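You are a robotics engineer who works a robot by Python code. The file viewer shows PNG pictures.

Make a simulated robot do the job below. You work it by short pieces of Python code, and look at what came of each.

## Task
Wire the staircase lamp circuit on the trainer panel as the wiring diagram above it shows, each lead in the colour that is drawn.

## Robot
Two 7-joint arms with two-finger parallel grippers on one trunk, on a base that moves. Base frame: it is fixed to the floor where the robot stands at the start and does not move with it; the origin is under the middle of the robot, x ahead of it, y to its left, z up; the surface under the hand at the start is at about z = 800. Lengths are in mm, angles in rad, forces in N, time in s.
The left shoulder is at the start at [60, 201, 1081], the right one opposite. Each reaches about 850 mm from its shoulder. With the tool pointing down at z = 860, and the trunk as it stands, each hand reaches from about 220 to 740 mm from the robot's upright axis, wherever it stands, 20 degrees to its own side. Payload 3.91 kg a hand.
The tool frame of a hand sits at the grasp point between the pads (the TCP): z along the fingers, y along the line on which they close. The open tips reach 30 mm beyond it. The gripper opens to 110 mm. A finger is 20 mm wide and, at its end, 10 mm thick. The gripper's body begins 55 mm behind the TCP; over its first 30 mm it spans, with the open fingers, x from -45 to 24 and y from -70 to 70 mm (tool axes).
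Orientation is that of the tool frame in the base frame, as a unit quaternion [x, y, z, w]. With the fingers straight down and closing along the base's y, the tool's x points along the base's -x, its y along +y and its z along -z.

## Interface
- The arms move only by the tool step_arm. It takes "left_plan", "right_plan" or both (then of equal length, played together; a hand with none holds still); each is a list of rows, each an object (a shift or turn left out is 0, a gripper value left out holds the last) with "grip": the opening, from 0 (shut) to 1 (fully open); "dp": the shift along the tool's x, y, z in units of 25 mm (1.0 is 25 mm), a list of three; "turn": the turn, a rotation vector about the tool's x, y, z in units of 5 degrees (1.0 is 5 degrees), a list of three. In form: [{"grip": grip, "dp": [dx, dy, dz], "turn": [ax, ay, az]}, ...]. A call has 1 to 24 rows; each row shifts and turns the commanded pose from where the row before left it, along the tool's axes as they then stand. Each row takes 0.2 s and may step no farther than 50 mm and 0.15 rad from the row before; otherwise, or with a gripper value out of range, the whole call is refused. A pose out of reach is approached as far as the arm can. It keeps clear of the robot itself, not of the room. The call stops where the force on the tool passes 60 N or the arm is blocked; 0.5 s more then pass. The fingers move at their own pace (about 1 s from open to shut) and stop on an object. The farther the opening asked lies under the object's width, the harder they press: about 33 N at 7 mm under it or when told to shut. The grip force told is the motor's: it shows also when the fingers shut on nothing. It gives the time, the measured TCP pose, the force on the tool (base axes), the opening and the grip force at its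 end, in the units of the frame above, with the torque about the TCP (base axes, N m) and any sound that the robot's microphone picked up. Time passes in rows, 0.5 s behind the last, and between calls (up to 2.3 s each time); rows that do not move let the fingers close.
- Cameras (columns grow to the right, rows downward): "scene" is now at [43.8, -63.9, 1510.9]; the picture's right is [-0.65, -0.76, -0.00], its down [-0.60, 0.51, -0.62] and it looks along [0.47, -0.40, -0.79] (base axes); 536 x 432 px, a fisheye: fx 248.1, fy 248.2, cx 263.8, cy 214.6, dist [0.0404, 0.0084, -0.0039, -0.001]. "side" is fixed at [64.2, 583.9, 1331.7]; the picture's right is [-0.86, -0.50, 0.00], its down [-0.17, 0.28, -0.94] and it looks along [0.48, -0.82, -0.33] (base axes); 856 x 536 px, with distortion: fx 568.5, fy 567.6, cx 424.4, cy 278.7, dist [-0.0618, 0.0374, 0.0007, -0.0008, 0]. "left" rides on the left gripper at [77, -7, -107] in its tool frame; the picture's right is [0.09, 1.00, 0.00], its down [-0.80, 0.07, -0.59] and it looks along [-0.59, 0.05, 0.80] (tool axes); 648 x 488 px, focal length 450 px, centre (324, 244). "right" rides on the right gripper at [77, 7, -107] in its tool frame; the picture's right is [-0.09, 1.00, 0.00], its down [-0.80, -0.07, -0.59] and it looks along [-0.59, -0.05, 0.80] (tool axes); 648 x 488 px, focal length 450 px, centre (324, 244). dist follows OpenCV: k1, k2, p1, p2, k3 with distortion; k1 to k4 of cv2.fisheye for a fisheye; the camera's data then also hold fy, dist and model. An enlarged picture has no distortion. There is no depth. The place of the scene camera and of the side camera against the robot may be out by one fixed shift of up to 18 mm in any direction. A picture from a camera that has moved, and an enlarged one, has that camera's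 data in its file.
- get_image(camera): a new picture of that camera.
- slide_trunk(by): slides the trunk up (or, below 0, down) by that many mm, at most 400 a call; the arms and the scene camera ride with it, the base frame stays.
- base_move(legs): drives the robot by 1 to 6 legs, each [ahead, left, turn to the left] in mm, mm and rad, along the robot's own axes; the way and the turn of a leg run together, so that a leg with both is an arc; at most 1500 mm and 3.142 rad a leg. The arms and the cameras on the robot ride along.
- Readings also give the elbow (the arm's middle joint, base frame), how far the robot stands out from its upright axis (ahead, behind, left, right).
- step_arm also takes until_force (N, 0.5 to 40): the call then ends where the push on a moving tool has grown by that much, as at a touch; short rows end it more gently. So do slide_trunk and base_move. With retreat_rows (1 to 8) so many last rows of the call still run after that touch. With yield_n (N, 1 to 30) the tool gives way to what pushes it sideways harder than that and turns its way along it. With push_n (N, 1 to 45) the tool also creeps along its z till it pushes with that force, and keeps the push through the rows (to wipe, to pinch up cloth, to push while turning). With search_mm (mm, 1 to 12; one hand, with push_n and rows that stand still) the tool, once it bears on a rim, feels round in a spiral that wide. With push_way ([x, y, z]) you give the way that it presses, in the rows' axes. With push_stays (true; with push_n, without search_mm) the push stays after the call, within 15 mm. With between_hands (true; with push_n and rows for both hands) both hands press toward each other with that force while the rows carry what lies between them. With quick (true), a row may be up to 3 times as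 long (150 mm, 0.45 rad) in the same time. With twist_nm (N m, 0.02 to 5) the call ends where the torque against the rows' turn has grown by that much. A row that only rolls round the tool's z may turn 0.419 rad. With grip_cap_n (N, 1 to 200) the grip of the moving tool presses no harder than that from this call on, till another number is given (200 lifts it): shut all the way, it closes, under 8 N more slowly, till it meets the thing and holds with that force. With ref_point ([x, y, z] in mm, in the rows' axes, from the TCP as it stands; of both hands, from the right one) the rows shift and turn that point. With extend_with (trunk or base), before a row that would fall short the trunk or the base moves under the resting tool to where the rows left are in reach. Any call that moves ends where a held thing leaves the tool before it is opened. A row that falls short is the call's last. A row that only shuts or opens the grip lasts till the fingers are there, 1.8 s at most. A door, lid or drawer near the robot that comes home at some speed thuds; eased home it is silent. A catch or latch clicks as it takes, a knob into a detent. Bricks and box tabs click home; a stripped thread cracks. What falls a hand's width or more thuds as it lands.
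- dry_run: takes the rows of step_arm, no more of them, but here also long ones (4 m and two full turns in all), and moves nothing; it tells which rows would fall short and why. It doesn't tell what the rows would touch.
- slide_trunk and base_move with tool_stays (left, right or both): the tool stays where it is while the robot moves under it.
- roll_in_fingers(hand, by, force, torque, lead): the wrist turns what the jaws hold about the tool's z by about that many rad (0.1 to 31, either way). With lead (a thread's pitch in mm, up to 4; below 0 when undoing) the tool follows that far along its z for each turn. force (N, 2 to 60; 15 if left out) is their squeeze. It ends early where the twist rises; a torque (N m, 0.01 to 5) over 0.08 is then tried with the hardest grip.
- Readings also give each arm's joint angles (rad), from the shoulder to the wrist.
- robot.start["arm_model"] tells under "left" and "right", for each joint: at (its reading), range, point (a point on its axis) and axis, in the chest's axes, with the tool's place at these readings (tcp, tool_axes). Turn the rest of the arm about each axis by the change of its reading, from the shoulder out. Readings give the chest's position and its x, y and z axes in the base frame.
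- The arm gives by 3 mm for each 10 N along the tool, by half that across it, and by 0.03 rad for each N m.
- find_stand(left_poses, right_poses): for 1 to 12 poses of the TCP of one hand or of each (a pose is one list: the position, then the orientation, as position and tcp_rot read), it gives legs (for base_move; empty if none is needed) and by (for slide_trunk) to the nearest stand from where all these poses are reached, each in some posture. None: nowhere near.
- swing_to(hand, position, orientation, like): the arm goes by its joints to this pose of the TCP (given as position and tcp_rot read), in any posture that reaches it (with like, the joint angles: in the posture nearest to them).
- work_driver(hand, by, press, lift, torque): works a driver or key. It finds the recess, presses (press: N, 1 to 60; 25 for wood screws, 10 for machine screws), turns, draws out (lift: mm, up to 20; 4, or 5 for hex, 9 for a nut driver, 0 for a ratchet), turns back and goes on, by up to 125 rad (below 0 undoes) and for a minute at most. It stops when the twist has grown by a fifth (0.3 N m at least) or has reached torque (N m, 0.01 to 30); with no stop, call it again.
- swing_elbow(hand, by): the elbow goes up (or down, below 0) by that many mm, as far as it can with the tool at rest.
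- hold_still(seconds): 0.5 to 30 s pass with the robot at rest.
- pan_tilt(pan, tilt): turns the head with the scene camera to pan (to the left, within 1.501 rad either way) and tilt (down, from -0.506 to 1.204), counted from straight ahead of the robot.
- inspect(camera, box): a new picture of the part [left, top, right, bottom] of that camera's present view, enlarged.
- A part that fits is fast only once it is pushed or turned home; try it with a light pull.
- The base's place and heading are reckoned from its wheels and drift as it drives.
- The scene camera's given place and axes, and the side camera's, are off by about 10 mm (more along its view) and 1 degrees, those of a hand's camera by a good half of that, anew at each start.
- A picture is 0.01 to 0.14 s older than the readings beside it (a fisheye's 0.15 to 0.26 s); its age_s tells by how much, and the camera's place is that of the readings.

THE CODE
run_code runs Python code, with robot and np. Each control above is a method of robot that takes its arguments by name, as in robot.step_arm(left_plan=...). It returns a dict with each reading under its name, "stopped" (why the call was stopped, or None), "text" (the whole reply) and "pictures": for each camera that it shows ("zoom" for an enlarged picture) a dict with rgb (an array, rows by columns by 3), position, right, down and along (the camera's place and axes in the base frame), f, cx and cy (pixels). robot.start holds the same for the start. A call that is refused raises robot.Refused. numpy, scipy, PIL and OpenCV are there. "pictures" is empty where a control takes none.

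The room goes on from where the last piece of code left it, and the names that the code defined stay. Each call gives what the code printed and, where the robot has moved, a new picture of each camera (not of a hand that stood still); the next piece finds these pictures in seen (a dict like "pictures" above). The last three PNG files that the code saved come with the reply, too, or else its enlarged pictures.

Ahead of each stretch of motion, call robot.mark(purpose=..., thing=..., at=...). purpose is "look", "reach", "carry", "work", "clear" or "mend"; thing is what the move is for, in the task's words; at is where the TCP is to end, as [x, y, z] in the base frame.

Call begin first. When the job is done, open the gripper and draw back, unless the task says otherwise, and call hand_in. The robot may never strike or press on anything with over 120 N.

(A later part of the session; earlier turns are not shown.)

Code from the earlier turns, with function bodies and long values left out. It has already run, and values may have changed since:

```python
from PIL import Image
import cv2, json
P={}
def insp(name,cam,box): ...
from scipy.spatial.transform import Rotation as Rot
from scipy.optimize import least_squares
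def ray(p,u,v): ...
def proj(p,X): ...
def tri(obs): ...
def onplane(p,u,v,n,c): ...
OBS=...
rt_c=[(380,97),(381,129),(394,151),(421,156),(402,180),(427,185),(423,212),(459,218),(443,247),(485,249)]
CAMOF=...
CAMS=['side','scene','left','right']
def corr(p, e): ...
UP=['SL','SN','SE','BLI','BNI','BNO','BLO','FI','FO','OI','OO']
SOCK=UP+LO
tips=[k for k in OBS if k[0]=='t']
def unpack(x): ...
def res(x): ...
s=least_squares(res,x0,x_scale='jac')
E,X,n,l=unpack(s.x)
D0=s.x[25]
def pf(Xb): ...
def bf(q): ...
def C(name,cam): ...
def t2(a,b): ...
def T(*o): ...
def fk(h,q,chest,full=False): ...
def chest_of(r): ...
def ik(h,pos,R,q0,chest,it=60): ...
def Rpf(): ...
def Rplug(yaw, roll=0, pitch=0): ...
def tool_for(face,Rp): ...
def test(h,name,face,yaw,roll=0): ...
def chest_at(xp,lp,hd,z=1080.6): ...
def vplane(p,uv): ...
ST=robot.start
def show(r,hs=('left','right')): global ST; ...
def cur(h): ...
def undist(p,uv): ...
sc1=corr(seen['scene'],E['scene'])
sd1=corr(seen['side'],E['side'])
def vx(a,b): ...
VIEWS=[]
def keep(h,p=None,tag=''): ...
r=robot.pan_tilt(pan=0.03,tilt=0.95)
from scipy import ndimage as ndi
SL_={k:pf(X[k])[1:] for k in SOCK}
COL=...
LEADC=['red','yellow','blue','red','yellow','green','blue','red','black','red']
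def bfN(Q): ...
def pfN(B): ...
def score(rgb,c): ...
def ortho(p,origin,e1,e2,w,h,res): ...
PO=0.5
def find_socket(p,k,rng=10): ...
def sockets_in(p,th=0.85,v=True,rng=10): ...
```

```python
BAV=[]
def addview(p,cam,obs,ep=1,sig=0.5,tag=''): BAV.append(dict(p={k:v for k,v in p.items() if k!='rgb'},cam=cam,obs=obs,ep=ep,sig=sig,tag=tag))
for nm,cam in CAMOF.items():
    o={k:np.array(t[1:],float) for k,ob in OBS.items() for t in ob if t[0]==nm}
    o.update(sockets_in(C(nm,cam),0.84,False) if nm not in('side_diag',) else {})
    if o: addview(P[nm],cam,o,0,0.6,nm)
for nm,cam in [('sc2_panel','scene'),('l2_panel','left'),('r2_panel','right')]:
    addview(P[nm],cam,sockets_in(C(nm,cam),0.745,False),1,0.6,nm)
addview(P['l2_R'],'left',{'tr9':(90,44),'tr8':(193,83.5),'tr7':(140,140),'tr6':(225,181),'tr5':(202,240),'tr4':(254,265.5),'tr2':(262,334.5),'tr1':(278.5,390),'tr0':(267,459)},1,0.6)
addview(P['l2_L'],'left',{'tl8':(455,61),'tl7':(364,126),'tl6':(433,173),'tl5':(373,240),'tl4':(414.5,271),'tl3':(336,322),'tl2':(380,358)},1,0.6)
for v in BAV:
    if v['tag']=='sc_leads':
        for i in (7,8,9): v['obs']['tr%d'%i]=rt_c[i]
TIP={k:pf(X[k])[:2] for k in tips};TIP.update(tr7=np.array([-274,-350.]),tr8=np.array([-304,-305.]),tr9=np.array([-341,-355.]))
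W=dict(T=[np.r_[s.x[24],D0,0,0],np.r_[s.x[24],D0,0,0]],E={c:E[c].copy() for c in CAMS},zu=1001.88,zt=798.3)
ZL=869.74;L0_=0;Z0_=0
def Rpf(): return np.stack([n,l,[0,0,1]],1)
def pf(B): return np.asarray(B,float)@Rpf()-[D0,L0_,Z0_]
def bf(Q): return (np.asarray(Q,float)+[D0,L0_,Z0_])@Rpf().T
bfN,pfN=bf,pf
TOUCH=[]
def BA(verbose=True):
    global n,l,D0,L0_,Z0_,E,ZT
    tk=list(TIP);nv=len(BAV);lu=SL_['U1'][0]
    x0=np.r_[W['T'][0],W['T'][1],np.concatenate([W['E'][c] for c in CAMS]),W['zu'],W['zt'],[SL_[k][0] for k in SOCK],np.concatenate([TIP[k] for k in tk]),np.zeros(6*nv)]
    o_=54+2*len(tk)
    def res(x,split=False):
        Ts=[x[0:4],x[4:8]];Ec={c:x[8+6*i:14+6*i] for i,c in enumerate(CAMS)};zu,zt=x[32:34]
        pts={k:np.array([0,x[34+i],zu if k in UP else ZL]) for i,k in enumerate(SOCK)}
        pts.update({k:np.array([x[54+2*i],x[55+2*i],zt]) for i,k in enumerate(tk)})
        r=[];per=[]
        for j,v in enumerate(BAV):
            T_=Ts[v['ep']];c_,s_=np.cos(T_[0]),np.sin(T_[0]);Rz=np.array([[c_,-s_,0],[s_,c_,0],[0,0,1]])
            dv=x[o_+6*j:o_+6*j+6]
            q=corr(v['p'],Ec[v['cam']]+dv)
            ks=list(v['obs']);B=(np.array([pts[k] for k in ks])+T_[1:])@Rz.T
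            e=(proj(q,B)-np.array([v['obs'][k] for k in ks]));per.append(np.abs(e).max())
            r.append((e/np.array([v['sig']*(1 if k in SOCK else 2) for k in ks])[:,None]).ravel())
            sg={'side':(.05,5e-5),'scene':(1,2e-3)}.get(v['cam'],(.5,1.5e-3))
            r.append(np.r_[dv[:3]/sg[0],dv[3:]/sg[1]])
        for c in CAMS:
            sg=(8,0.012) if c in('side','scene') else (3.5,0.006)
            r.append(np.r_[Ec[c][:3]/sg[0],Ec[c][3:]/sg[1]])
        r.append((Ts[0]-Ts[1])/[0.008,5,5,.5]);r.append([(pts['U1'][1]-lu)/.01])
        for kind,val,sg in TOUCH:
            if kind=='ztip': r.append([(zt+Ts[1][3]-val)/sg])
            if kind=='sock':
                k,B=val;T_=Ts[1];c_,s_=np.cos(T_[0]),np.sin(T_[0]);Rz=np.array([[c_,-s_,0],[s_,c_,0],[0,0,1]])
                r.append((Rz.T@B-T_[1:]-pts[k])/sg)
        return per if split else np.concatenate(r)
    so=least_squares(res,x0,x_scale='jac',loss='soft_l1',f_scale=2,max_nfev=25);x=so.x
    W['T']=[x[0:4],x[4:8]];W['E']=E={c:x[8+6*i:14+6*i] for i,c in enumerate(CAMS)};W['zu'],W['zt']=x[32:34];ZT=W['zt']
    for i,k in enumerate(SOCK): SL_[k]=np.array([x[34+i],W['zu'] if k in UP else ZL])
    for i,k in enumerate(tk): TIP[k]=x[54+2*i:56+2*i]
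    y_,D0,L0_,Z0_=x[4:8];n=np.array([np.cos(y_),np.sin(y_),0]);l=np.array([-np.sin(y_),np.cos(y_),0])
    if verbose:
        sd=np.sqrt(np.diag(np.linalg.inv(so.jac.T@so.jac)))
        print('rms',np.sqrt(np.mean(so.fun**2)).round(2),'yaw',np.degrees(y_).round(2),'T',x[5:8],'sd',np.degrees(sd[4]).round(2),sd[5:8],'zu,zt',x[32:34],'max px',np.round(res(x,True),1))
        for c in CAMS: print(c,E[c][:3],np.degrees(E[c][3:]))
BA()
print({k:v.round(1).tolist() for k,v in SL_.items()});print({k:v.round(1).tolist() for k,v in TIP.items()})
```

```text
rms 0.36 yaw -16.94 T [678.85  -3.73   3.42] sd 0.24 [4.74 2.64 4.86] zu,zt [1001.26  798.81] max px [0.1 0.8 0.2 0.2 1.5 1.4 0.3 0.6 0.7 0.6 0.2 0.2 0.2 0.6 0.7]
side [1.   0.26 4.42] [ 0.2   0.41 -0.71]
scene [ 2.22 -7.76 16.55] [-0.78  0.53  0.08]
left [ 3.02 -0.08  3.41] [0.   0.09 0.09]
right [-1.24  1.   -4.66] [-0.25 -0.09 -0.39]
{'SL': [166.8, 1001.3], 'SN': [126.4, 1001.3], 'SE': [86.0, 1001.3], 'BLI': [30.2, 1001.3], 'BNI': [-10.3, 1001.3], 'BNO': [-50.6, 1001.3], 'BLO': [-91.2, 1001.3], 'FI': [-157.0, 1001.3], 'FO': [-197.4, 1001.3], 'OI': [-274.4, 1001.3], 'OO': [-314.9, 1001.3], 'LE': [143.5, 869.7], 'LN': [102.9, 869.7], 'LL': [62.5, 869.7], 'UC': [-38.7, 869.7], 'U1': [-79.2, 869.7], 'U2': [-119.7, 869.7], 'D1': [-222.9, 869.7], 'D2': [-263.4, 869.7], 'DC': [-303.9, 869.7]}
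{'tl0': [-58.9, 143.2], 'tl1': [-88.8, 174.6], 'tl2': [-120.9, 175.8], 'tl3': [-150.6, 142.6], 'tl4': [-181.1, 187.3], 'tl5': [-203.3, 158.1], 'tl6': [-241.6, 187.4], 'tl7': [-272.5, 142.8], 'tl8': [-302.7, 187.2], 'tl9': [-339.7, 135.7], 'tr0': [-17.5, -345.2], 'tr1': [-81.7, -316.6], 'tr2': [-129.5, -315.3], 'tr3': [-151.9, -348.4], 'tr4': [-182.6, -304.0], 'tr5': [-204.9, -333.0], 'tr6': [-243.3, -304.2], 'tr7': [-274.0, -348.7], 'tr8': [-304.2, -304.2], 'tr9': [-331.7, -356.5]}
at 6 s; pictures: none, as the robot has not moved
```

```python
from scipy.spatial import ConvexHull
PL,PW=30.,12.
def boxpts(rad=1.3):
    c=np.array([[x,y,z] for x in(-PL+rad,-rad) for y in(-PW/2+rad,PW/2-rad) for z in(-PW/2+rad,PW/2-rad)])
    d=np.array([[a,b,c_] for a in(-1,0,1) for b in(-1,0,1) for c_ in(-1,0,1) if(a,b,c_)!=(0,0,0)],float);d/=np.linalg.norm(d,axis=1)[:,None]
    return (c[:,None]+rad*d[None]).reshape(-1,3)
BOX=boxpts()
def sil(p,face,Rp,step=0.8):
    uv=proj(p,face+BOX@Rp.T);hv=ConvexHull(uv).vertices;out=[];mmpx=p['f']/np.linalg.norm(face-p['position'])
    for i,j in zip(hv,np.roll(hv,-1)):
        d=uv[j]-uv[i];Ln=np.linalg.norm(d)
        if Ln<2.5*mmpx: continue
        nn=np.array([d[1],-d[0]])/Ln;m=int(Ln/mmpx/step)
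        for t in (np.arange(m)+.5)/m: out.append((BOX[i]*(1-t)+BOX[j]*t,nn))
    return np.array([o[0] for o in out]),np.array([o[1] for o in out]),mmpx
def fit_plug(views,col,posefn,x0,prior,ranges=(4,2.5,1.5,1.2),mask=None):
    x=np.array(x0,float);S=[score(p['rgb'],col) if col!='black' else blackscore(p['rgb']) for p in views]
    for rg in ranges:
        ob=[]
        for p,sc_ in zip(views,S):
            f,Rp=posefn(x);pts,nn,mp=sil(p,f,Rp);uv=proj(p,f+pts@Rp.T)
            ts=np.linspace(-rg,rg,41)*mp;sm=uv[:,None]+ts[None,:,None]*nn[:,None]
            v=ndi.map_coordinates(sc_,[sm[...,1]-PO,sm[...,0]-PO],order=1,cval=np.nan)
            ok=(v[:,:4].mean(1)>.6)&(v[:,-4:].mean(1)<.3)
            if mask: ok&=mask(pts)
            g=-np.diff(v,axis=1);g=np.clip(g,0,None)**2;tm=(ts[1:]+ts[:-1])/2;e=(g*tm).sum(1)/(g.sum(1)+1e-9)
            ob.append((p,pts[ok],nn[ok],uv[ok]+e[ok,None]*nn[ok],mp))
        def rs(y):
            f,Rp=posefn(y[:-1])
            return np.concatenate([(((proj(p,f+pts@Rp.T)-t)*nn).sum(1)/mp+y[-1])/0.3 for p,pts,nn,t,mp in ob]+[(y[:-1]-x0)/prior,[y[-1]/0.1]])
        so=least_squares(rs,np.r_[x,0],loss='cauchy',f_scale=1.5 if rg<2 else 4);x=so.x[:-1]
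    return x,[len(o[1]) for o in ob],float(np.median(np.abs(so.fun))*.3),so.x[-1]
def blackscore(rgb):
    f=rgb.astype(np.float32);t=f.sum(-1)+25
    return np.clip((0.10-(f[...,0]-f[...,2])/t)/0.07,0,1)*np.clip((330-t)/60,0,1)
def tablepose(x): return bf([x[0],x[1],ZT]),Rplug(x[2])
def overlay(p,poses,name=None,crop=None,sc=3):
    im=p['rgb'].copy();im=cv2.resize(im,None,fx=sc,fy=sc,interpolation=cv2.INTER_CUBIC);al=[]
    for f,Rp in poses:
        uv=proj(p,f+BOX@Rp.T)*sc-.5;hv=ConvexHull(uv).vertices
        cv2.polylines(im,[np.round(uv[hv]*16).astype(np.int32)],True,(255,255,255),1,cv2.LINE_AA,4)
        pin=proj(p,f+np.array([[0,0,0],[18,0,0]])@Rp.T)*sc-.5
        cv2.polylines(im,[np.round(pin*16).astype(np.int32)],False,(0,255,255),1,cv2.LINE_AA,4);al+=[uv,pin]
    if crop:
        al=np.concatenate(al);a=np.maximum(al.min(0)-crop,0).astype(int);b=(al.max(0)+crop).astype(int);im=im[a[1]:b[1],a[0]:b[0]]
    if name: Image.fromarray(im).save(name)
    return im
def Cv(p,cam): return corr(p,E[cam])
PLUG={}
pL,pRr,pR2=Cv(P['l2_L'],'left'),Cv(P['l2_R'],'left'),Cv(P['r2_panel'],'right')
insp('l2_L9','left',[430,0,530,75]);pL9=Cv(P['l2_L9'],'left')
for i in range(10):
    for sd,sg,vs in(('l',1,[pL]),('r',-1,[pRr])):
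        t=TIP['t%s%d'%(sd,i)]
        x,cnt,md,gr=fit_plug(vs,LEADC[i],tablepose,[t[0],t[1]-18*sg,90*sg],np.array([5,5,20]))
        PLUG[sd,i]=x;Rp=Rplug(x[2]);tip=pf(tablepose(x)[0]+Rp[:,0]*18)[:2]
        print(sd,i,x,cnt,round(md,2),round(gr,2),'tip diff',tip-t)
overlay(pL,[tablepose(PLUG['l',i]) for i in range(9)],'o1.png',30,2);overlay(pRr,[tablepose(PLUG['r',i]) for i in range(10)],'o2.png',30,2);
```

```text
l2_L9 (488, 648, 3) 2914.0 -686.9 1581.1
l 0 [-57.46 126.55  95.33] [98] 0.12 -0.18 tip diff [-0.23  1.28]
r 0 [ -16.12 -330.04  -85.06] [96] 0.12 -0.09 tip diff [ 2.91 -2.78]
l 1 [-88.1  157.61  91.45] [49] 0.07 -0.3 tip diff [0.28 0.99]
r 1 [ -79.13 -300.54  -88.8 ] [91] 0.11 -0.09 tip diff [ 2.91 -1.89]
l 2 [-120.96  159.08   89.48] [102] 0.1 -0.44 tip diff [0.13 1.33]
r 2 [-127.03 -299.75  -90.42] [97] 0.11 -0.47 tip diff [ 2.37 -2.44]
l 3 [-150.68  125.95   90.14] [99] 0.11 -0.14 tip diff [-0.08  1.31]
r 3 [-150.69 -327.91  -90.13] [78] 0.11 -0.08 tip diff [1.19 2.54]
l 4 [-181.07  170.49   90.25] [104] 0.1 -0.33 tip diff [-0.05  1.22]
r 4 [-180.92 -288.04  -89.63] [97] 0.1 -0.21 tip diff [ 1.84 -2.  ]
l 5 [-203.41  142.32   89.94] [103] 0.06 -0.39 tip diff [-0.04  2.17]
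r 5 [-203.51 -316.69  -89.95] [98] 0.08 -0.39 tip diff [ 1.4  -1.65]
l 6 [-241.88  170.97   90.1 ] [105] 0.1 -0.51 tip diff [-0.31  1.61]
r 6 [-241.88 -288.23  -89.81] [89] 0.09 -0.47 tip diff [ 1.44 -2.05]
l 7 [-272.4   126.13   89.97] [104] 0.08 -0.26 tip diff [0.09 1.31]
r 7 [-272.46 -332.82  -89.78] [105] 0.08 -0.16 tip diff [ 1.58 -2.16]
l 8 [-302.09  171.21   87.47] [29] 0.12 -0.7 tip diff [1.37 1.96]
r 8 [-303.67 -287.57  -89.77] [15] 0.09 -0.07 tip diff [ 0.57 -1.37]
l 9 [-339.82  118.97   91.17] [54] 0.09 -0.06 tip diff [-0.51  1.25]
r 9 [-331.11 -339.88  -88.86] [109] 0.08 -0.2 tip diff [ 0.92 -1.4 ]
at 6 s; pictures: o1.png, o2.png
```

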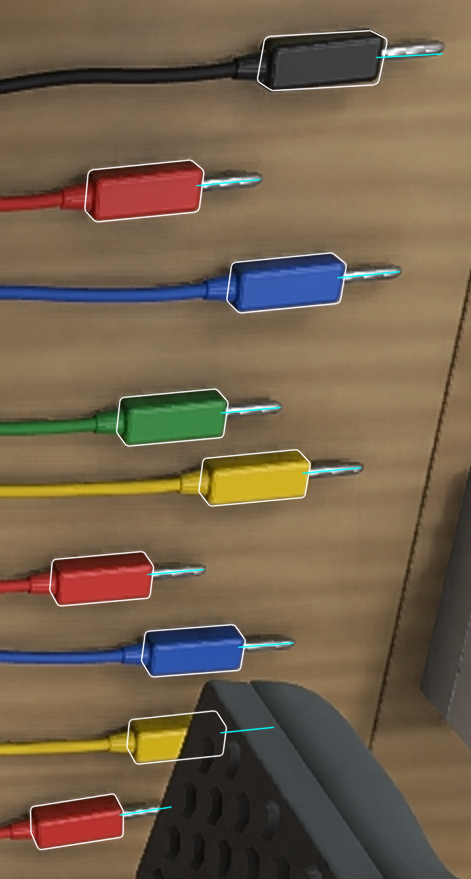

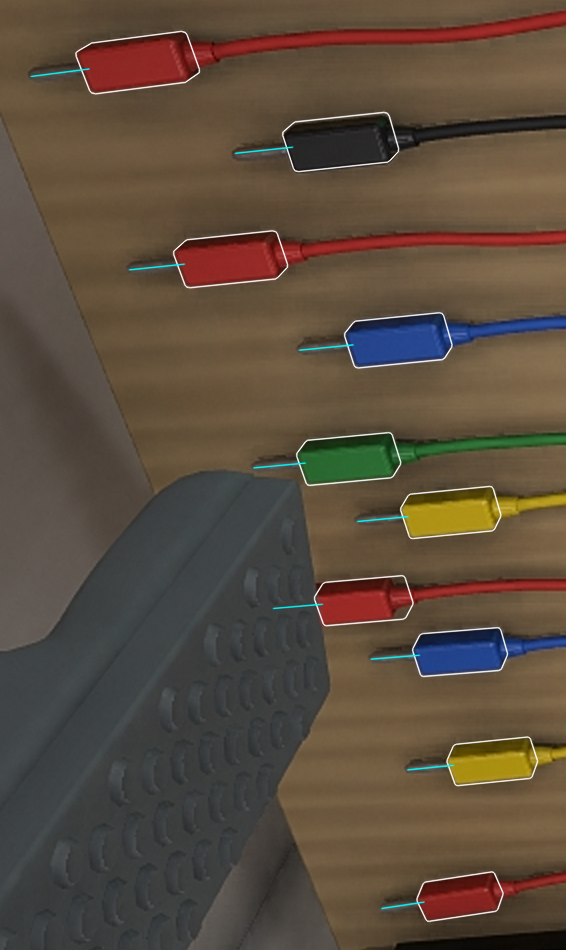

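```python
from scipy.interpolate import CubicSpline, PchipInterpolator
from scipy.spatial.transform import RotationSpline
def bx(xr,yr,zr,st=12):
    g=[np.linspace(a,b,max(2,int(abs(b-a)/st)+2)) for a,b in(xr,yr,zr)]
    G=np.stack(np.meshgrid(*g,indexing='ij'),-1);m=np.zeros(G.shape[:3],bool);m[[0,-1]]=True;m[:,[0,-1]]=True;m[:,:,[0,-1]]=True
    return G[m]
def cyl(r_,z0,z1): return np.array([[r_*np.cos(a),r_*np.sin(a),z] for a in np.linspace(0,6.283,16,endpoint=False) for z in np.linspace(z0,z1,5)])
BODY=np.concatenate([bx((-24,24),(-56,56),(-112,-55)),bx((-45,-24),(-25,25),(-112,-60)),cyl(40,-150,-112),cyl(50,-250,-150),bx((65,112),(-24,24),(-142,-98))])
def fingers(w): 
    return np.concatenate([bx((-10,10),(sg*w/2,sg*(w/2+10)),(2,30),8) for sg in(1,-1)]+[bx((-13,13),(sg*w/2,sg*(w/2+16)),(-55,2),10) for sg in(1,-1)])
FIT={'lamp':((-34,0),(83,123),(900,941)),'upsw':((-18,0),(-108,-50),(900,941)),'dnsw':((-18,0),(-292,-234),(900,941)),'brk':((-24,0),(-75,15),(1028,1078)),'fuse':((-20,0),(-205,-150),(1036,1070)),'ovl':((-23,0),(-330,-260),(1030,1078)),'sup':((-14,0),(118,136),(1044,1063)),'panel':((0,90),(-356,198),(790,1106)),'wall':((70,300),(-900,900),(0,3000)),'door':((-2000,200),(-900,-440),(0,3000)),'table':((-366,100),(-375,900),(700,792.8)),'clutter':((-200,50),(225,420),(790,880))}
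DONE={}
def clear(pts,skip=()):
    q=pf(pts);o={}
    bxs=dict(FIT);bxs.update({'plug'+k:((-42,0),(SL_[k][0]-7,SL_[k][0]+7),(SL_[k][1]-7,SL_[k][1]+7)) for k in DONE})
    for k,b in bxs.items():
        if k in skip: continue
        b=np.array(b,float);d=np.maximum(b[:,0]-q,q-b[:,1]);o[k]=float((np.linalg.norm(np.maximum(d,0),axis=1)+np.minimum(d.max(1),0)).min())
    return o
def handpts(pos,R,w): return pos+np.concatenate([BODY,fingers(w)])@R.T
def report(h,path,other=None,lim=15):
    from scipy.spatial import cKDTree
    worst={}
    for i,(pos,R,w) in enumerate(path):
        pts=handpts(pos,R,w);c=clear(pts)
        if other is not None:
            po=other[min(i,len(other)-1)];c['other']=float(cKDTree(handpts(*po)).query(pts)[0].min())-25
        for k,v in c.items():
            if v<worst.get(k,(1e9,))[0]: worst[k]=(round(v,1),i)
    print(h,'clearances',{k:v for k,v in worst.items() if v[0]<lim})
def wid(h): return ST[h+'_gripper_width']
def grasp_pose(x,gyaw=None,dz=0):
    gyaw=x[2] if gyaw is None else gyaw
    f,Rp=tablepose(x);c=f-18*Rp[:,0];Rg=Rplug(gyaw)
    return tool_for(c+18*Rg[:,0]+[0,0,dz],Rg)
def quat(R): return list(map(float,Rot.from_matrix(R).as_quat()))
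def fl(v): return [float(a) for a in v]
def swing_check(h,pos,R,like):
    ch=chest_of(ST);q1,e,_=ik(h,pos,R,like,ch,100);q0=np.array(ST[h+'_joint angles']);path=[];el=[]
    for t in np.linspace(0,1,21):
        p_,R_,pts,_=fk(h,q0+(q1-q0)*t,ch,True);path.append((p_,R_,wid(h)));el.append(pf(pts[3]))
    o='left' if h=='right' else 'right'
    print('q1',q1,e,'elbow l range',min(e_[1] for e_ in el),max(e_[1] for e_ in el));print(np.array([pf(p_[0]) for p_ in path[::4]]).round().tolist())
    report(h,path,[cur(o)+(wid(o),)],60);return q1
gp,gR=grasp_pose(PLUG['l',0],73)
report('left',[(gp,gR,34)],None,40)
hp=gp-gR[:,2]*70+np.array([0,0,30])-n*50
q1=swing_check('left',hp,gR,[-0.21,1.2,-0.03,1.5,1.74,-1.22,-0.61])
```

```text
left clearances {'lamp': (15.9, 0), 'upsw': (33.7, 0), 'panel': (14.6, 0), 'table': (1.5, 0)}
q1 [-0.37  1.15  0.07  1.41  1.98 -1.49 -0.57] 5.648023898485924e-06 elbow l range 82.35661980011676 202.6717966099079
[[-362.0, -73.0, 1253.0], [-333.0, -229.0, 1222.0], [-226.0, -313.0, 1214.0], [-77.0, -269.0, 1142.0], [-22.0, -115.0, 999.0], [-126.0, 42.0, 896.0]]
left clearances {'lamp': (40.9, 20), 'upsw': (-1.9, 18), 'brk': (17.8, 17), 'fuse': (-8.1, 16), 'ovl': (30.4, 13), 'panel': (-40.1, 16), 'wall': (29.9, 16), 'other': (-23.7, 9)}
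at 6 s; pictures: none, as the robot has not moved
```

```python
def rows_between(poses,start):
    p0,R0=start;rows=[]
    for pz_ in poses:
        p1,R1=pz_[0],pz_[1]
        row={'dp':fl(R0.T@(p1-p0)/25),'turn':fl(np.degrees(Rot.from_matrix(R0.T@R1).as_rotvec())/5)}
        if len(pz_)>2 and pz_[2] is not None: row['grip']=float(np.clip(pz_[2]/110,0,1))
        rows.append(row);p0,R0=p1,R1
    return rows
def tp(face,yaw,roll=0,pitch=0): return tool_for(bf(face),Rplug(yaw,roll,pitch))
seq=[(hp,gR),(gp,gR),tp((-200,10,1000),40),tp((-120,60,860),0),tp((0,-304,870),0,-20),tp((-150,0,950),0),tp((-88,158,830),80),tp((-100,-79,870),0),tp((-330,119,830),90)]
r=robot.dry_run(left_plan=rows_between(seq,cur('left')));print(r['text'])
seq=[tp((-60,-250,900),-60),tp((-37,-272,799),-60),tp((-60,-315,1001),0),tp((0,-315,1001),0),tp((-80,-300,830),-80),tp((-50,-223,870),0),tp((-330,-340,830),-90)]
r=robot.dry_run(right_plan=rows_between(seq,cur('right')));print(r['text'])
```

```text
every row is in reach
every row is in reach
at 6 s; pictures: scene, side
```

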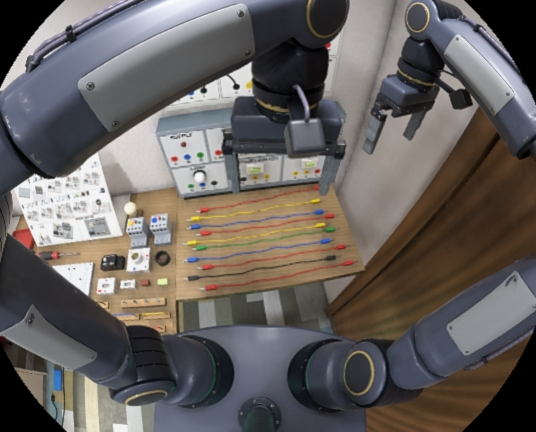

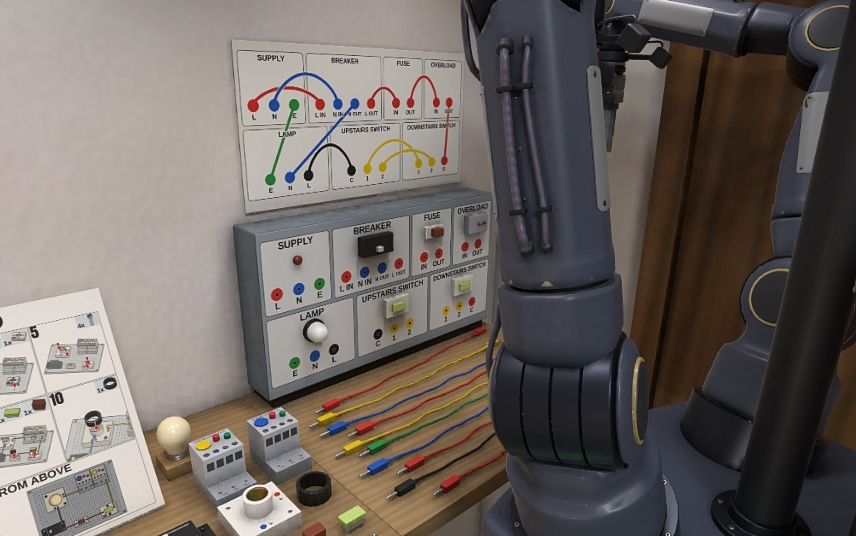

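```python
def spline(h,wps,start=None,v=42,w=0.135):
    p0,R0=start or cur(h);Ps=[p0]+[a[0] for a in wps];Rs=[R0]+[a[1] for a in wps]
    G=[wid(h)]
    for a in wps: G.append(a[2] if len(a)>2 and a[2] is not None else G[-1])
    c=[max(np.linalg.norm(Ps[i+1]-Ps[i])/v,Rot.from_matrix(Rs[i].T@Rs[i+1]).magnitude()/w,.05)+ (wps[i][3] if len(wps[i])>3 else 0) for i in range(len(wps))]
    t=np.r_[0,np.cumsum(c)]
    fp=PchipInterpolator(t,pf(np.array(Ps))) if len(t)>2 else (lambda x,a=pf(Ps[0]),b=pf(Ps[1]):a+(b-a)*x/t[-1])
    rv=np.array([Rot.from_matrix(R@Rs[len(Rs)//2].T).as_rotvec() for R in Rs])
    fr=PchipInterpolator(t,rv) if len(t)>2 else None
    def f(x):
        if fr is None: R=Rs[0]@Rot.from_rotvec(Rot.from_matrix(Rs[0].T@Rs[1]).as_rotvec()*x/t[-1]).as_matrix()
        else: R=Rot.from_rotvec(fr(x)).as_matrix()@Rs[len(Rs)//2]
        return bf(fp(x)),R,float(np.interp(x,t,G))
    return f,t[-1],any(len(a)>2 and a[2] is not None for a in wps)
def ease(N):
    v=np.minimum(1,np.minimum(np.arange(1,N+1)/2.2,np.arange(N,0,-1)/3.));u=np.cumsum(v);return u/u[-1]
def plan(L=None,R=None,N=None,v=42,w=0.135):
    S={h:spline(h,x,None,v,w) for h,x in(('left',L),('right',R)) if x}
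    N=N or int(np.ceil(max(s_[1] for s_ in S.values())+1.5))
    while True:
        out={h:[s_[0](u*s_[1]) for u in ease(N)] for h,s_ in S.items()}
        rows={h:rows_between([p_ if S[h][2] else p_[:2] for p_ in out[h]],cur(h)) for h in out}
        if all(np.linalg.norm(r_['dp'])*25<49 and np.radians(np.linalg.norm(r_['turn'])*5)<0.148 for h in rows for r_ in rows[h]): return out,rows
        N+=1
def check(out,lim=20):
    for h in out:
        o='left' if h=='right' else 'right'
        report(h,out[h],out.get(o,[cur(o)+(wid(o),)]),lim)
def run(out,rows,**kw):
    N=len(next(iter(rows.values())));parts=int(np.ceil(N/24));ed=np.linspace(0,N,parts+1).round().astype(int)
    for a,b in zip(ed[:-1],ed[1:]):
        r=robot.step_arm(**{h+'_plan':rows[h][a:b] for h in rows},**kw)
        if r['stopped']: break
    show(r,list(rows))
    for h in rows:
        p_,R_=cur(h);print(h,'rows',N,'miss',(Rpf().T@(p_-out[h][-1][0])).round(1),np.degrees(Rpf().T@Rot.from_matrix(R_@out[h][-1][1].T).as_rotvec()).round(2))
    if r['stopped'] or 'sound' in r['text'] or 'short' in r['text']: print(r['text'])
    return r
def dry(rows):
    N=len(next(iter(rows.values())))
    print(robot.dry_run(**{h+'_plan':rows[h][:24] for h in rows})['text'],N)
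def mark(purpose,thing,at): robot.mark(purpose=purpose,thing=thing,at=fl(np.round(at,1)))
hp=gp-gR[:,2]*50+np.array([0,0,12])-n*8
out,rows=plan(L=[(hp-gR[:,2]*40+np.array([0,0,60])-n*40,gR,34),(hp,gR,34)])
check(out,40);dry(rows)
mark('reach','left plug of the red lead nearest the panel',gp)
r=run(out,rows);print(r['pictures'].keys())
```

```text
left clearances {'lamp': (35.8, 22), 'upsw': (34.2, 24), 'panel': (33.8, 24), 'other': (-0.1, 11)}
every row is in reach 25
t 12.5 stopped None
left tcp [-81.6  58.8 865.9] F [ 0.1 -0.1  0.5] w 34.1 gf 0.0 elbow [-332.  -10. 1222.] q [-0.64  1.33 -0.56  1.27 -0.67  1.15  2.26]
left rows 25 miss [-2.1  1.7  0.5] [ 0.13  0.14 -0.03]
dict_keys([])
at 13 s; pictures: scene, left, side
```

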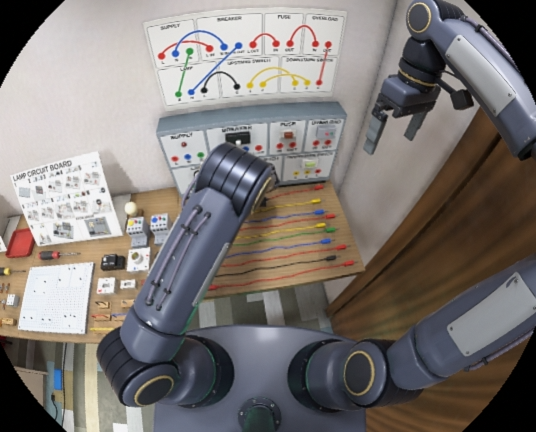

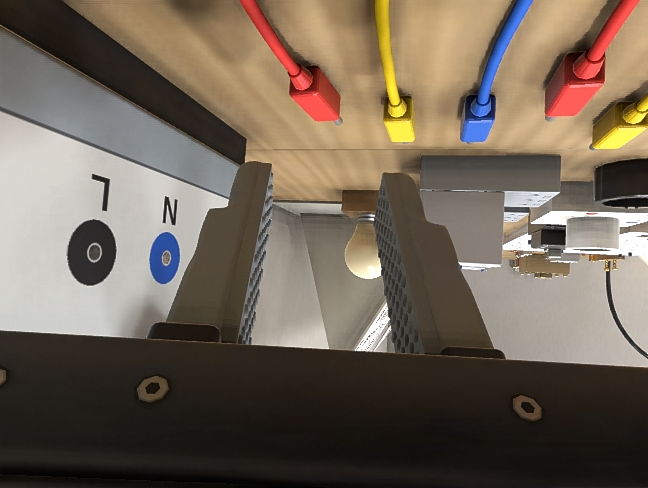

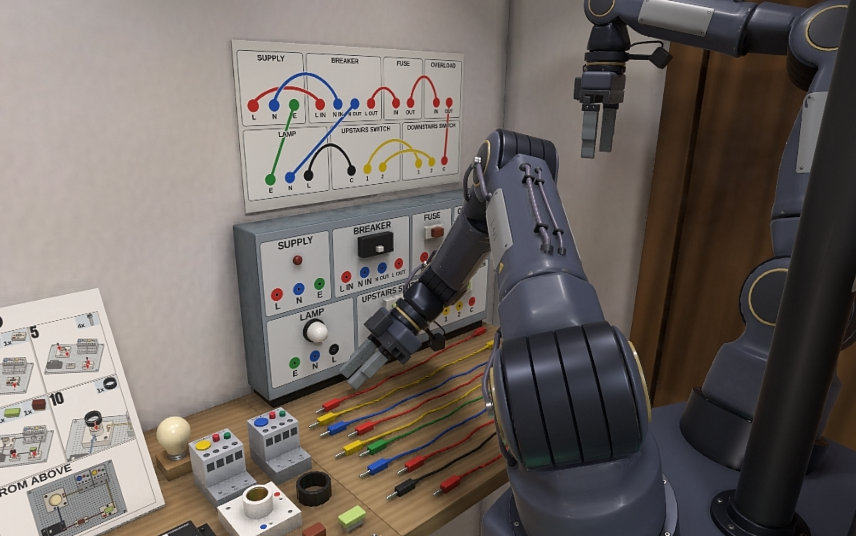

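```python
def handview(h,add=True,th=0.84,tag=''):
    p=robot.get_image(camera=h)['pictures'][h]
    o=sockets_in(Cv(p,h),th)
    if add and o: addview(p,h,o,1,0.5,tag)
    return p
def fingerlines(h,w,pos,R):
    Ls=[]
    for sg in(1,-1):
        y=sg*w/2;y2=sg*(w/2+10)
        Ls+=[[(10,y,-45),(10,y,30),(-10,y,30),(-10,y,-45)],[(10,y2,2),(10,y2,30),(-10,y2,30),(-10,y2,2)],[(10,y,30),(10,y2,30)],[(-10,y,30),(-10,y2,30)]]
    return [pos+np.array(a,float)@R.T for a in Ls]
def draw(p,lines,name,sc=1,col=(0,255,0),im=None):
    im=cv2.resize(p['rgb'],None,fx=sc,fy=sc,interpolation=cv2.INTER_CUBIC) if im is None else im
    for a in lines: cv2.polylines(im,[np.round((proj(p,a)*sc-.5)*16).astype(np.int32)],False,col,1,cv2.LINE_AA,4)
    Image.fromarray(im).save(name);return im
hv=handview('left',tag='hover l0');BA()
for i in range(4):
    print(i,PLUG['l',i],fit_plug([Cv(hv,'left')],LEADC[i],tablepose,PLUG['l',i],np.array([5,5,20])))
z=insp('lf','left',[220,50,440,215]);z=Cv(z,'left')
draw(z,fingerlines('left',wid('left'),*cur('left')),'o1.png',im=overlay(z,[tablepose(PLUG['l',i]) for i in(0,1)],sc=1))
z=Cv(insp('sf','side',[305,335,425,420]),'side')
draw(z,fingerlines('left',wid('left'),*cur('left')),'o2.png',im=overlay(z,[tablepose(PLUG['l',i]) for i in(0,1)],sc=1));
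```

```text
LN [6.5 2.5] 0.98; LL [3.8 2.6] 0.94; 
rms 0.36 yaw -16.96 T [675.08  -5.97   4.44] sd 0.22 [1.31 2.2  2.09] zu,zt [1000.51  799.33] max px [0.1 0.9 0.2 0.2 1.5 1.4 0.3 0.6 0.7 0.6 0.2 0.2 0.2 0.6 0.7 0.3]
side [ 3.33 -0.3  10.02] [ 0.18  0.48 -0.7 ]
scene [ 3.35 -7.04 19.13] [-0.79  0.62  0.12]
left [ 0.71 -1.79  4.32] [0.03 0.04 0.13]
right [-1.45 -1.14 -4.21] [-0.22 -0.13 -0.35]
0 [-57.46 126.55  95.33] (array([-59.61, 125.42,  95.55]), [80], 0.0933260818742062, np.float64(-0.23112542622120577))
1 [-88.1  157.61  91.45] (array([-90.32, 156.67,  90.98]), [57], 0.06876997042924465, np.float64(-0.4221393829599972))
2 [-120.96  159.08   89.48] (array([-123.87,  159.14,   89.54]), [59], 0.12612360979692172, np.float64(-0.4596889933042401))
3 [-150.68  125.95   90.14] (array([-153.46,  125.52,   89.38]), [68], 0.09215772302606304, np.float64(-0.2009986290250277))
lf (488, 648, 3) 1324.5 306.3 572.4
sf (537, 856, 3) 3554.2 801.3 -352.8
at 13 s; pictures: o1.png, o2.png
```

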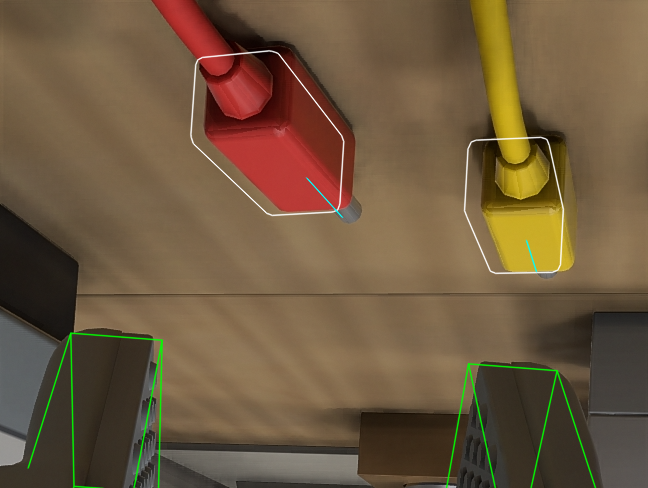

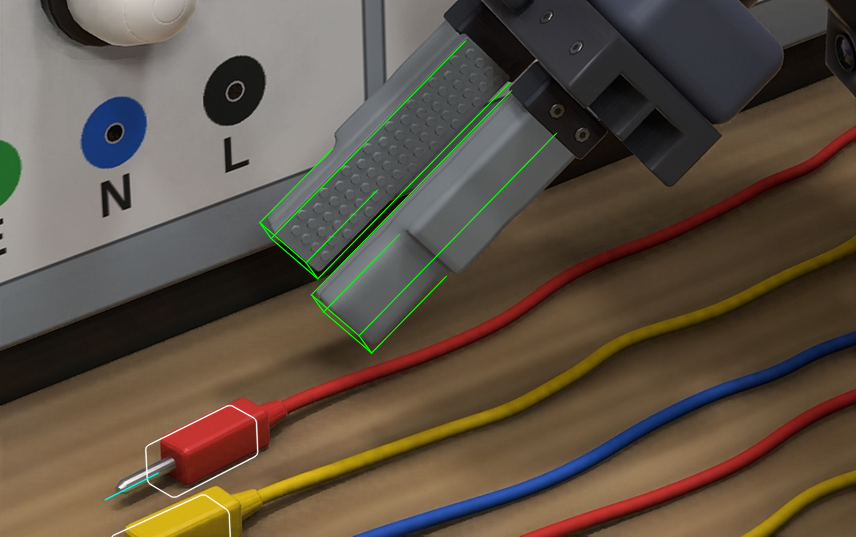

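```python
def Cv(p,cam,ep=1):
    q=corr(p,E[cam])
    if cam=='side' or ep==0:
        T0,T1=W['T'];R0=Rot.from_euler('z',T0[0]).as_matrix();R1=Rot.from_euler('z',T1[0]).as_matrix()
        q['position']=R1@(R0.T@q['position']-T0[1:]+T1[1:])
        for k in('right','down','along'): q[k]=R1@R0.T@q[k]
    return q
def refit_all():
    for i in range(10):
        for sd,vs in(('l',[Cv(P['l2_L'],'left'),Cv(P['l_plugs'],'left',0)]),('r',[Cv(P['l2_R'],'left'),Cv(P['r_plugs'],'right',0)])):
            x,cnt,md,gr=fit_plug(vs,LEADC[i],tablepose,PLUG[sd,i],np.array([5,5,20]));PLUG[sd,i]=x
            print(sd,i,x,cnt,round(md,2),end=' | ')
        print()
refit_all()
for i in range(4):
    f=lambda x:(bf([x[0],x[1],x[3]]),Rplug(x[2]))
    print(i,fit_plug([Cv(hv,'left'),Cv(P['l2_L'],'left'),Cv(P['side_leads'],'side')],LEADC[i],f,np.r_[PLUG['l',i],ZT],np.array([5,5,20,5])))
z=Cv(P['sf'],'side')
draw(z,fingerlines('left',wid('left'),*cur('left')),'o2.png',im=overlay(z,[tablepose(PLUG['l',i]) for i in(0,1)],sc=1));print(W['T'])
```

```text
l 0 [-57.31 124.91  95.43] [98, 88] 0.12 | r 0 [ -16.61 -328.46  -84.21] [95, 67] 0.36 | 
l 1 [-87.7  155.26  91.59] [42, 84] 0.09 | r 1 [ -79.81 -298.26  -88.24] [61, 80] 0.4 | 
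l 2 [-120.32  157.48   89.42] [101, 74] 0.1 | r 2 [-127.44 -296.82  -90.41] [45, 87] 0.28 | 
l 3 [-149.83  124.7    90.19] [100, 74] 0.12 | r 3 [-150.67 -329.8   -89.86] [72, 93] 0.33 | 
l 4 [-180.04  168.92   90.41] [100, 68] 0.11 | r 4 [-180.18 -286.61  -89.01] [93, 40] 0.2 | 
l 5 [-202.24  141.01   90.01] [103, 69] 0.08 | r 5 [-203.09 -313.99  -89.39] [62, 86] 0.36 | 
l 6 [-240.45  169.47   90.22] [105, 66] 0.11 | r 6 [-240.95 -286.79  -89.14] [60, 58] 0.15 | 
l 7 [-270.77  125.     90.11] [104, 48] 0.17 | r 7 [-271.07 -331.33  -89.5 ] [105, 16] 0.11 | 
l 8 [-301.    169.22   90.24] [14, 31] 0.12 | r 8 [-302.29 -286.25  -90.07] [27, 0] 0.08 | 
l 9 [-336.98  118.26   91.21] [11, 52] 0.09 | r 9 [-329.39 -338.33  -88.84] [109, 0] 0.09 | 
0 (array([-57.89, 124.65,  95.19, 800.17]), [13, 99, 83], 0.1208769014133681, np.float64(-0.2671117767846137))
1 (array([-89.29, 155.67,  93.25, 800.55]), [15, 44, 85], 0.15236147015629772, np.float64(-0.2149029675199924))
2 (array([-120.96,  156.65,   89.39,  800.25]), [16, 99, 88], 0.11859305446711588, np.float64(-0.48301368453297927))
3 (array([-150.37,  123.96,   90.1 ,  800.17]), [22, 99, 88], 0.12040408217998563, np.float64(-0.21048131084409757))
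[array([ -0.3 , 675.91,  -5.01,   3.98]), array([ -0.3 , 675.08,  -5.97,   4.44])]
at 13 s; pictures: o2.png
```

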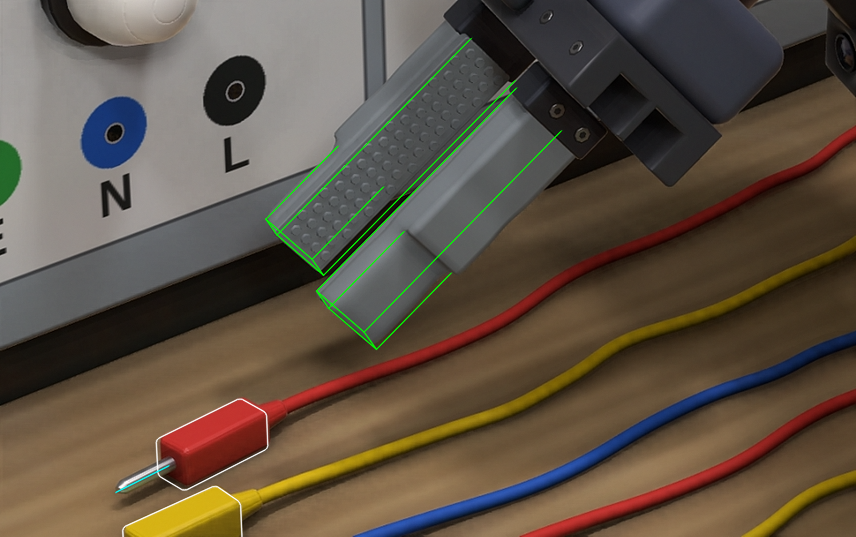

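```python
gp,gR=grasp_pose(np.array([-59.2,124.9,95.3]),73)
UPV=np.array([0,0,1.])
out,rows=plan(L=[(gp-gR[:,2]*10+UPV*12,gR),(gp+UPV*5,gR)],v=20);check(out,15)
mark('reach','left plug of the red lead nearest the panel',gp)
r=run(out,rows)
p0,R0=cur('left')
rows=rows_between([(gp+UPV*(5-1.0*k),gR) for k in range(1,11)],(p0,R0))
r=robot.step_arm(left_plan=rows,until_force=2.5);show(r,['left']);print(r['stopped'])
p0,R0=cur('left');low=p0+R0@[10,0,30];print('low corner base z',low[2],'pf',pf(low))
```

```text
left clearances {'table': (7.0, 4)}
t 14.0 stopped None
left tcp [-61.1  92.2 826.8] F [ 0.2 -0.4 -0.1] w 34.1 gf 0.0 elbow [-308.    1. 1192.] q [-0.56  1.4  -0.58  1.24 -0.69  1.06  2.27]
left rows 5 miss [ 1.  0. -0.] [0.13 0.14 0.  ]
t 16.0 stopped stopped in row 8 (left hand): the force on the tool changed by as much as was asked; the commanded pose now lies on the row's line, as far along as the tool got
left tcp [-61.8  90.3 822.9] F [-0.8 -1.2  0.4] w 34.1 gf 0.1 elbow [-312.   -3. 1193.] q [-0.56  1.4  -0.58  1.25 -0.69  1.04  2.28]
stopped in row 8 (left hand): the force on the tool changed by as much as was asked; the commanded pose now lies on the row's line, as far along as the tool got
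low corner base z 800.2852439955088 pf [-56.8  105.93 795.84]
at 16 s; pictures: scene, left, side
```

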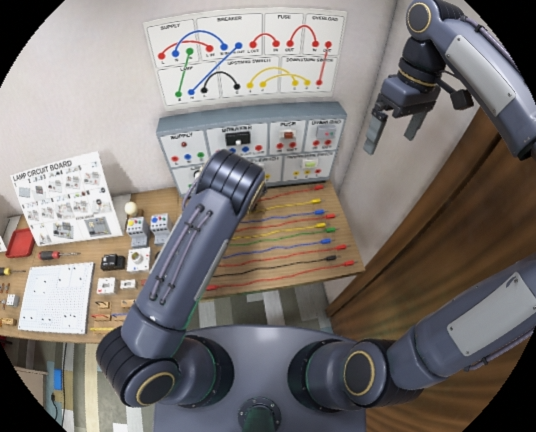

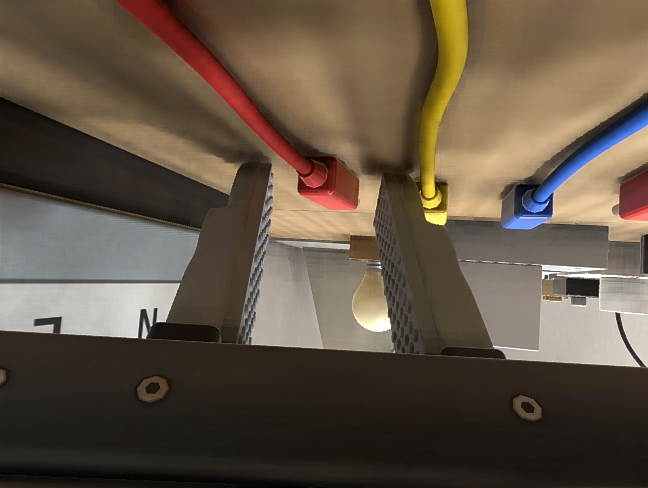

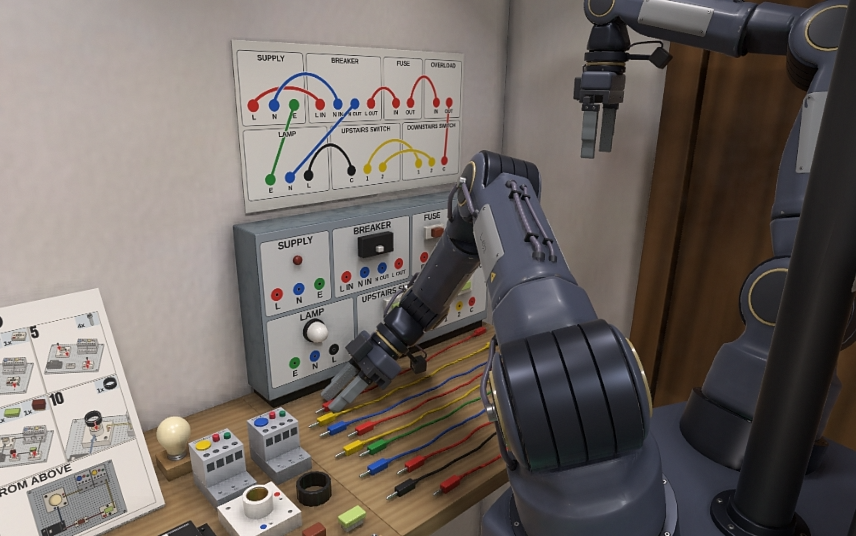

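```python
TOUCH.append(('ztip',806.0,0.3));BA()
z=Cv(insp('lf','left',[230,120,430,270]),'left');zs=Cv(insp('sf','side',[300,365,400,435]),'side')
x=fit_plug([zs],'red',tablepose,PLUG['l',0],np.array([5,5,20]));print(x)
x=fit_plug([z],'red',tablepose,PLUG['l',0],np.array([5,3,20]));print(x)
print(fit_plug([Cv(P['l2_L'],'left')],'red',tablepose,PLUG['l',0],np.array([5,5,20])),fit_plug([Cv(hv,'left')],'red',tablepose,PLUG['l',0],np.array([5,5,20])))
draw(z,fingerlines('left',wid('left'),*cur('left')),'o1.png',im=overlay(z,[tablepose(x[0])],sc=1))
draw(zs,fingerlines('left',wid('left'),*cur('left')),'o2.png',im=overlay(zs,[tablepose(x[0])],sc=1));
p0,R0=cur('left');print(pf(p0+R0@[10,0,30]))
```

```text
rms 0.37 yaw -16.96 T [675.34  -6.45   6.35] sd 0.22 [1.28 2.16 0.73] zu,zt [1000.38  799.61] max px [0.1 0.9 0.2 0.2 1.5 1.4 0.3 0.6 0.6 0.6 0.2 0.2 0.2 0.6 0.7 0.4]
side [ 3.04 -2.4  11.05] [ 0.17  0.49 -0.72]
scene [ 3.12 -8.64 18.61] [-0.8   0.64  0.13]
left [ 0.28 -0.    3.56] [0.07 0.04 0.13]
right [-1.51  0.06 -5.08] [-0.23 -0.14 -0.35]
lf (488, 648, 3) 1457.0 304.6 402.8
sf (537, 856, 3) 4296.8 993.0 -654.0
(array([-56.73, 123.44,  95.74]), [50], 0.03742297682031648, np.float64(-0.26504459978577055))
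(array([-58.42, 129.94,  95.56]), [54], 0.0822782798249857, np.float64(0.2136342477106976))
(array([-57.4 , 124.93,  95.29]), [98], 0.11818143866072733, np.float64(-0.2554271810156673)) (array([-60.  , 124.09,  95.55]), [81], 0.08003111638432477, np.float64(-0.29411705559351675))
[-57.06 106.4  793.93]
at 16 s; pictures: o1.png, o2.png
```

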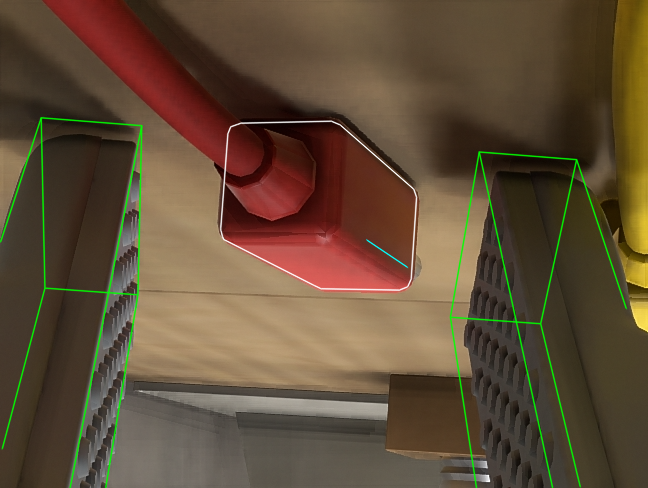

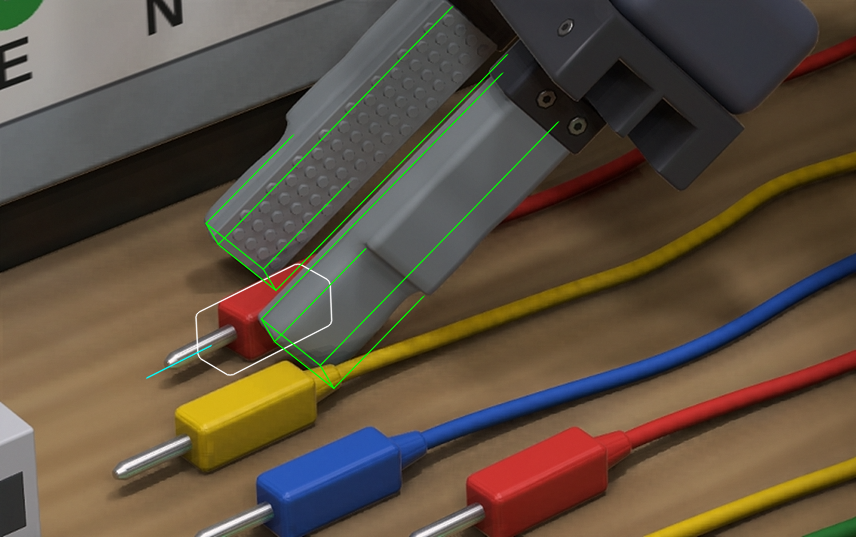

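```python
mark('reach','left plug of the red lead nearest the panel',cur('left')[0])
p0,R0=cur('left')
r=robot.step_arm(left_plan=[{'dp':fl(R0.T@UPV*0.7/25),'grip':0.15},{'grip':0.0}]);show(r,['left'])
zs=Cv(insp('sf','side',[300,365,400,435]),'side')
z=Cv(insp('lf','left',[230,120,430,270]),'left')
```

```text
t 17.4 stopped None
left tcp [-61.3  92.8 821.4] F [-0.1  0.9  1. ] w 10.8 gf 32.7 elbow [-310.   -3. 1189.] q [-0.56  1.4  -0.58  1.24 -0.69  1.05  2.28]
sf (537, 856, 3) 4296.8 993.0 -654.0
lf (488, 648, 3) 1457.0 304.6 402.8
at 17 s; pictures: scene, left, side, 049_zoom.png, 050_zoom.png
```

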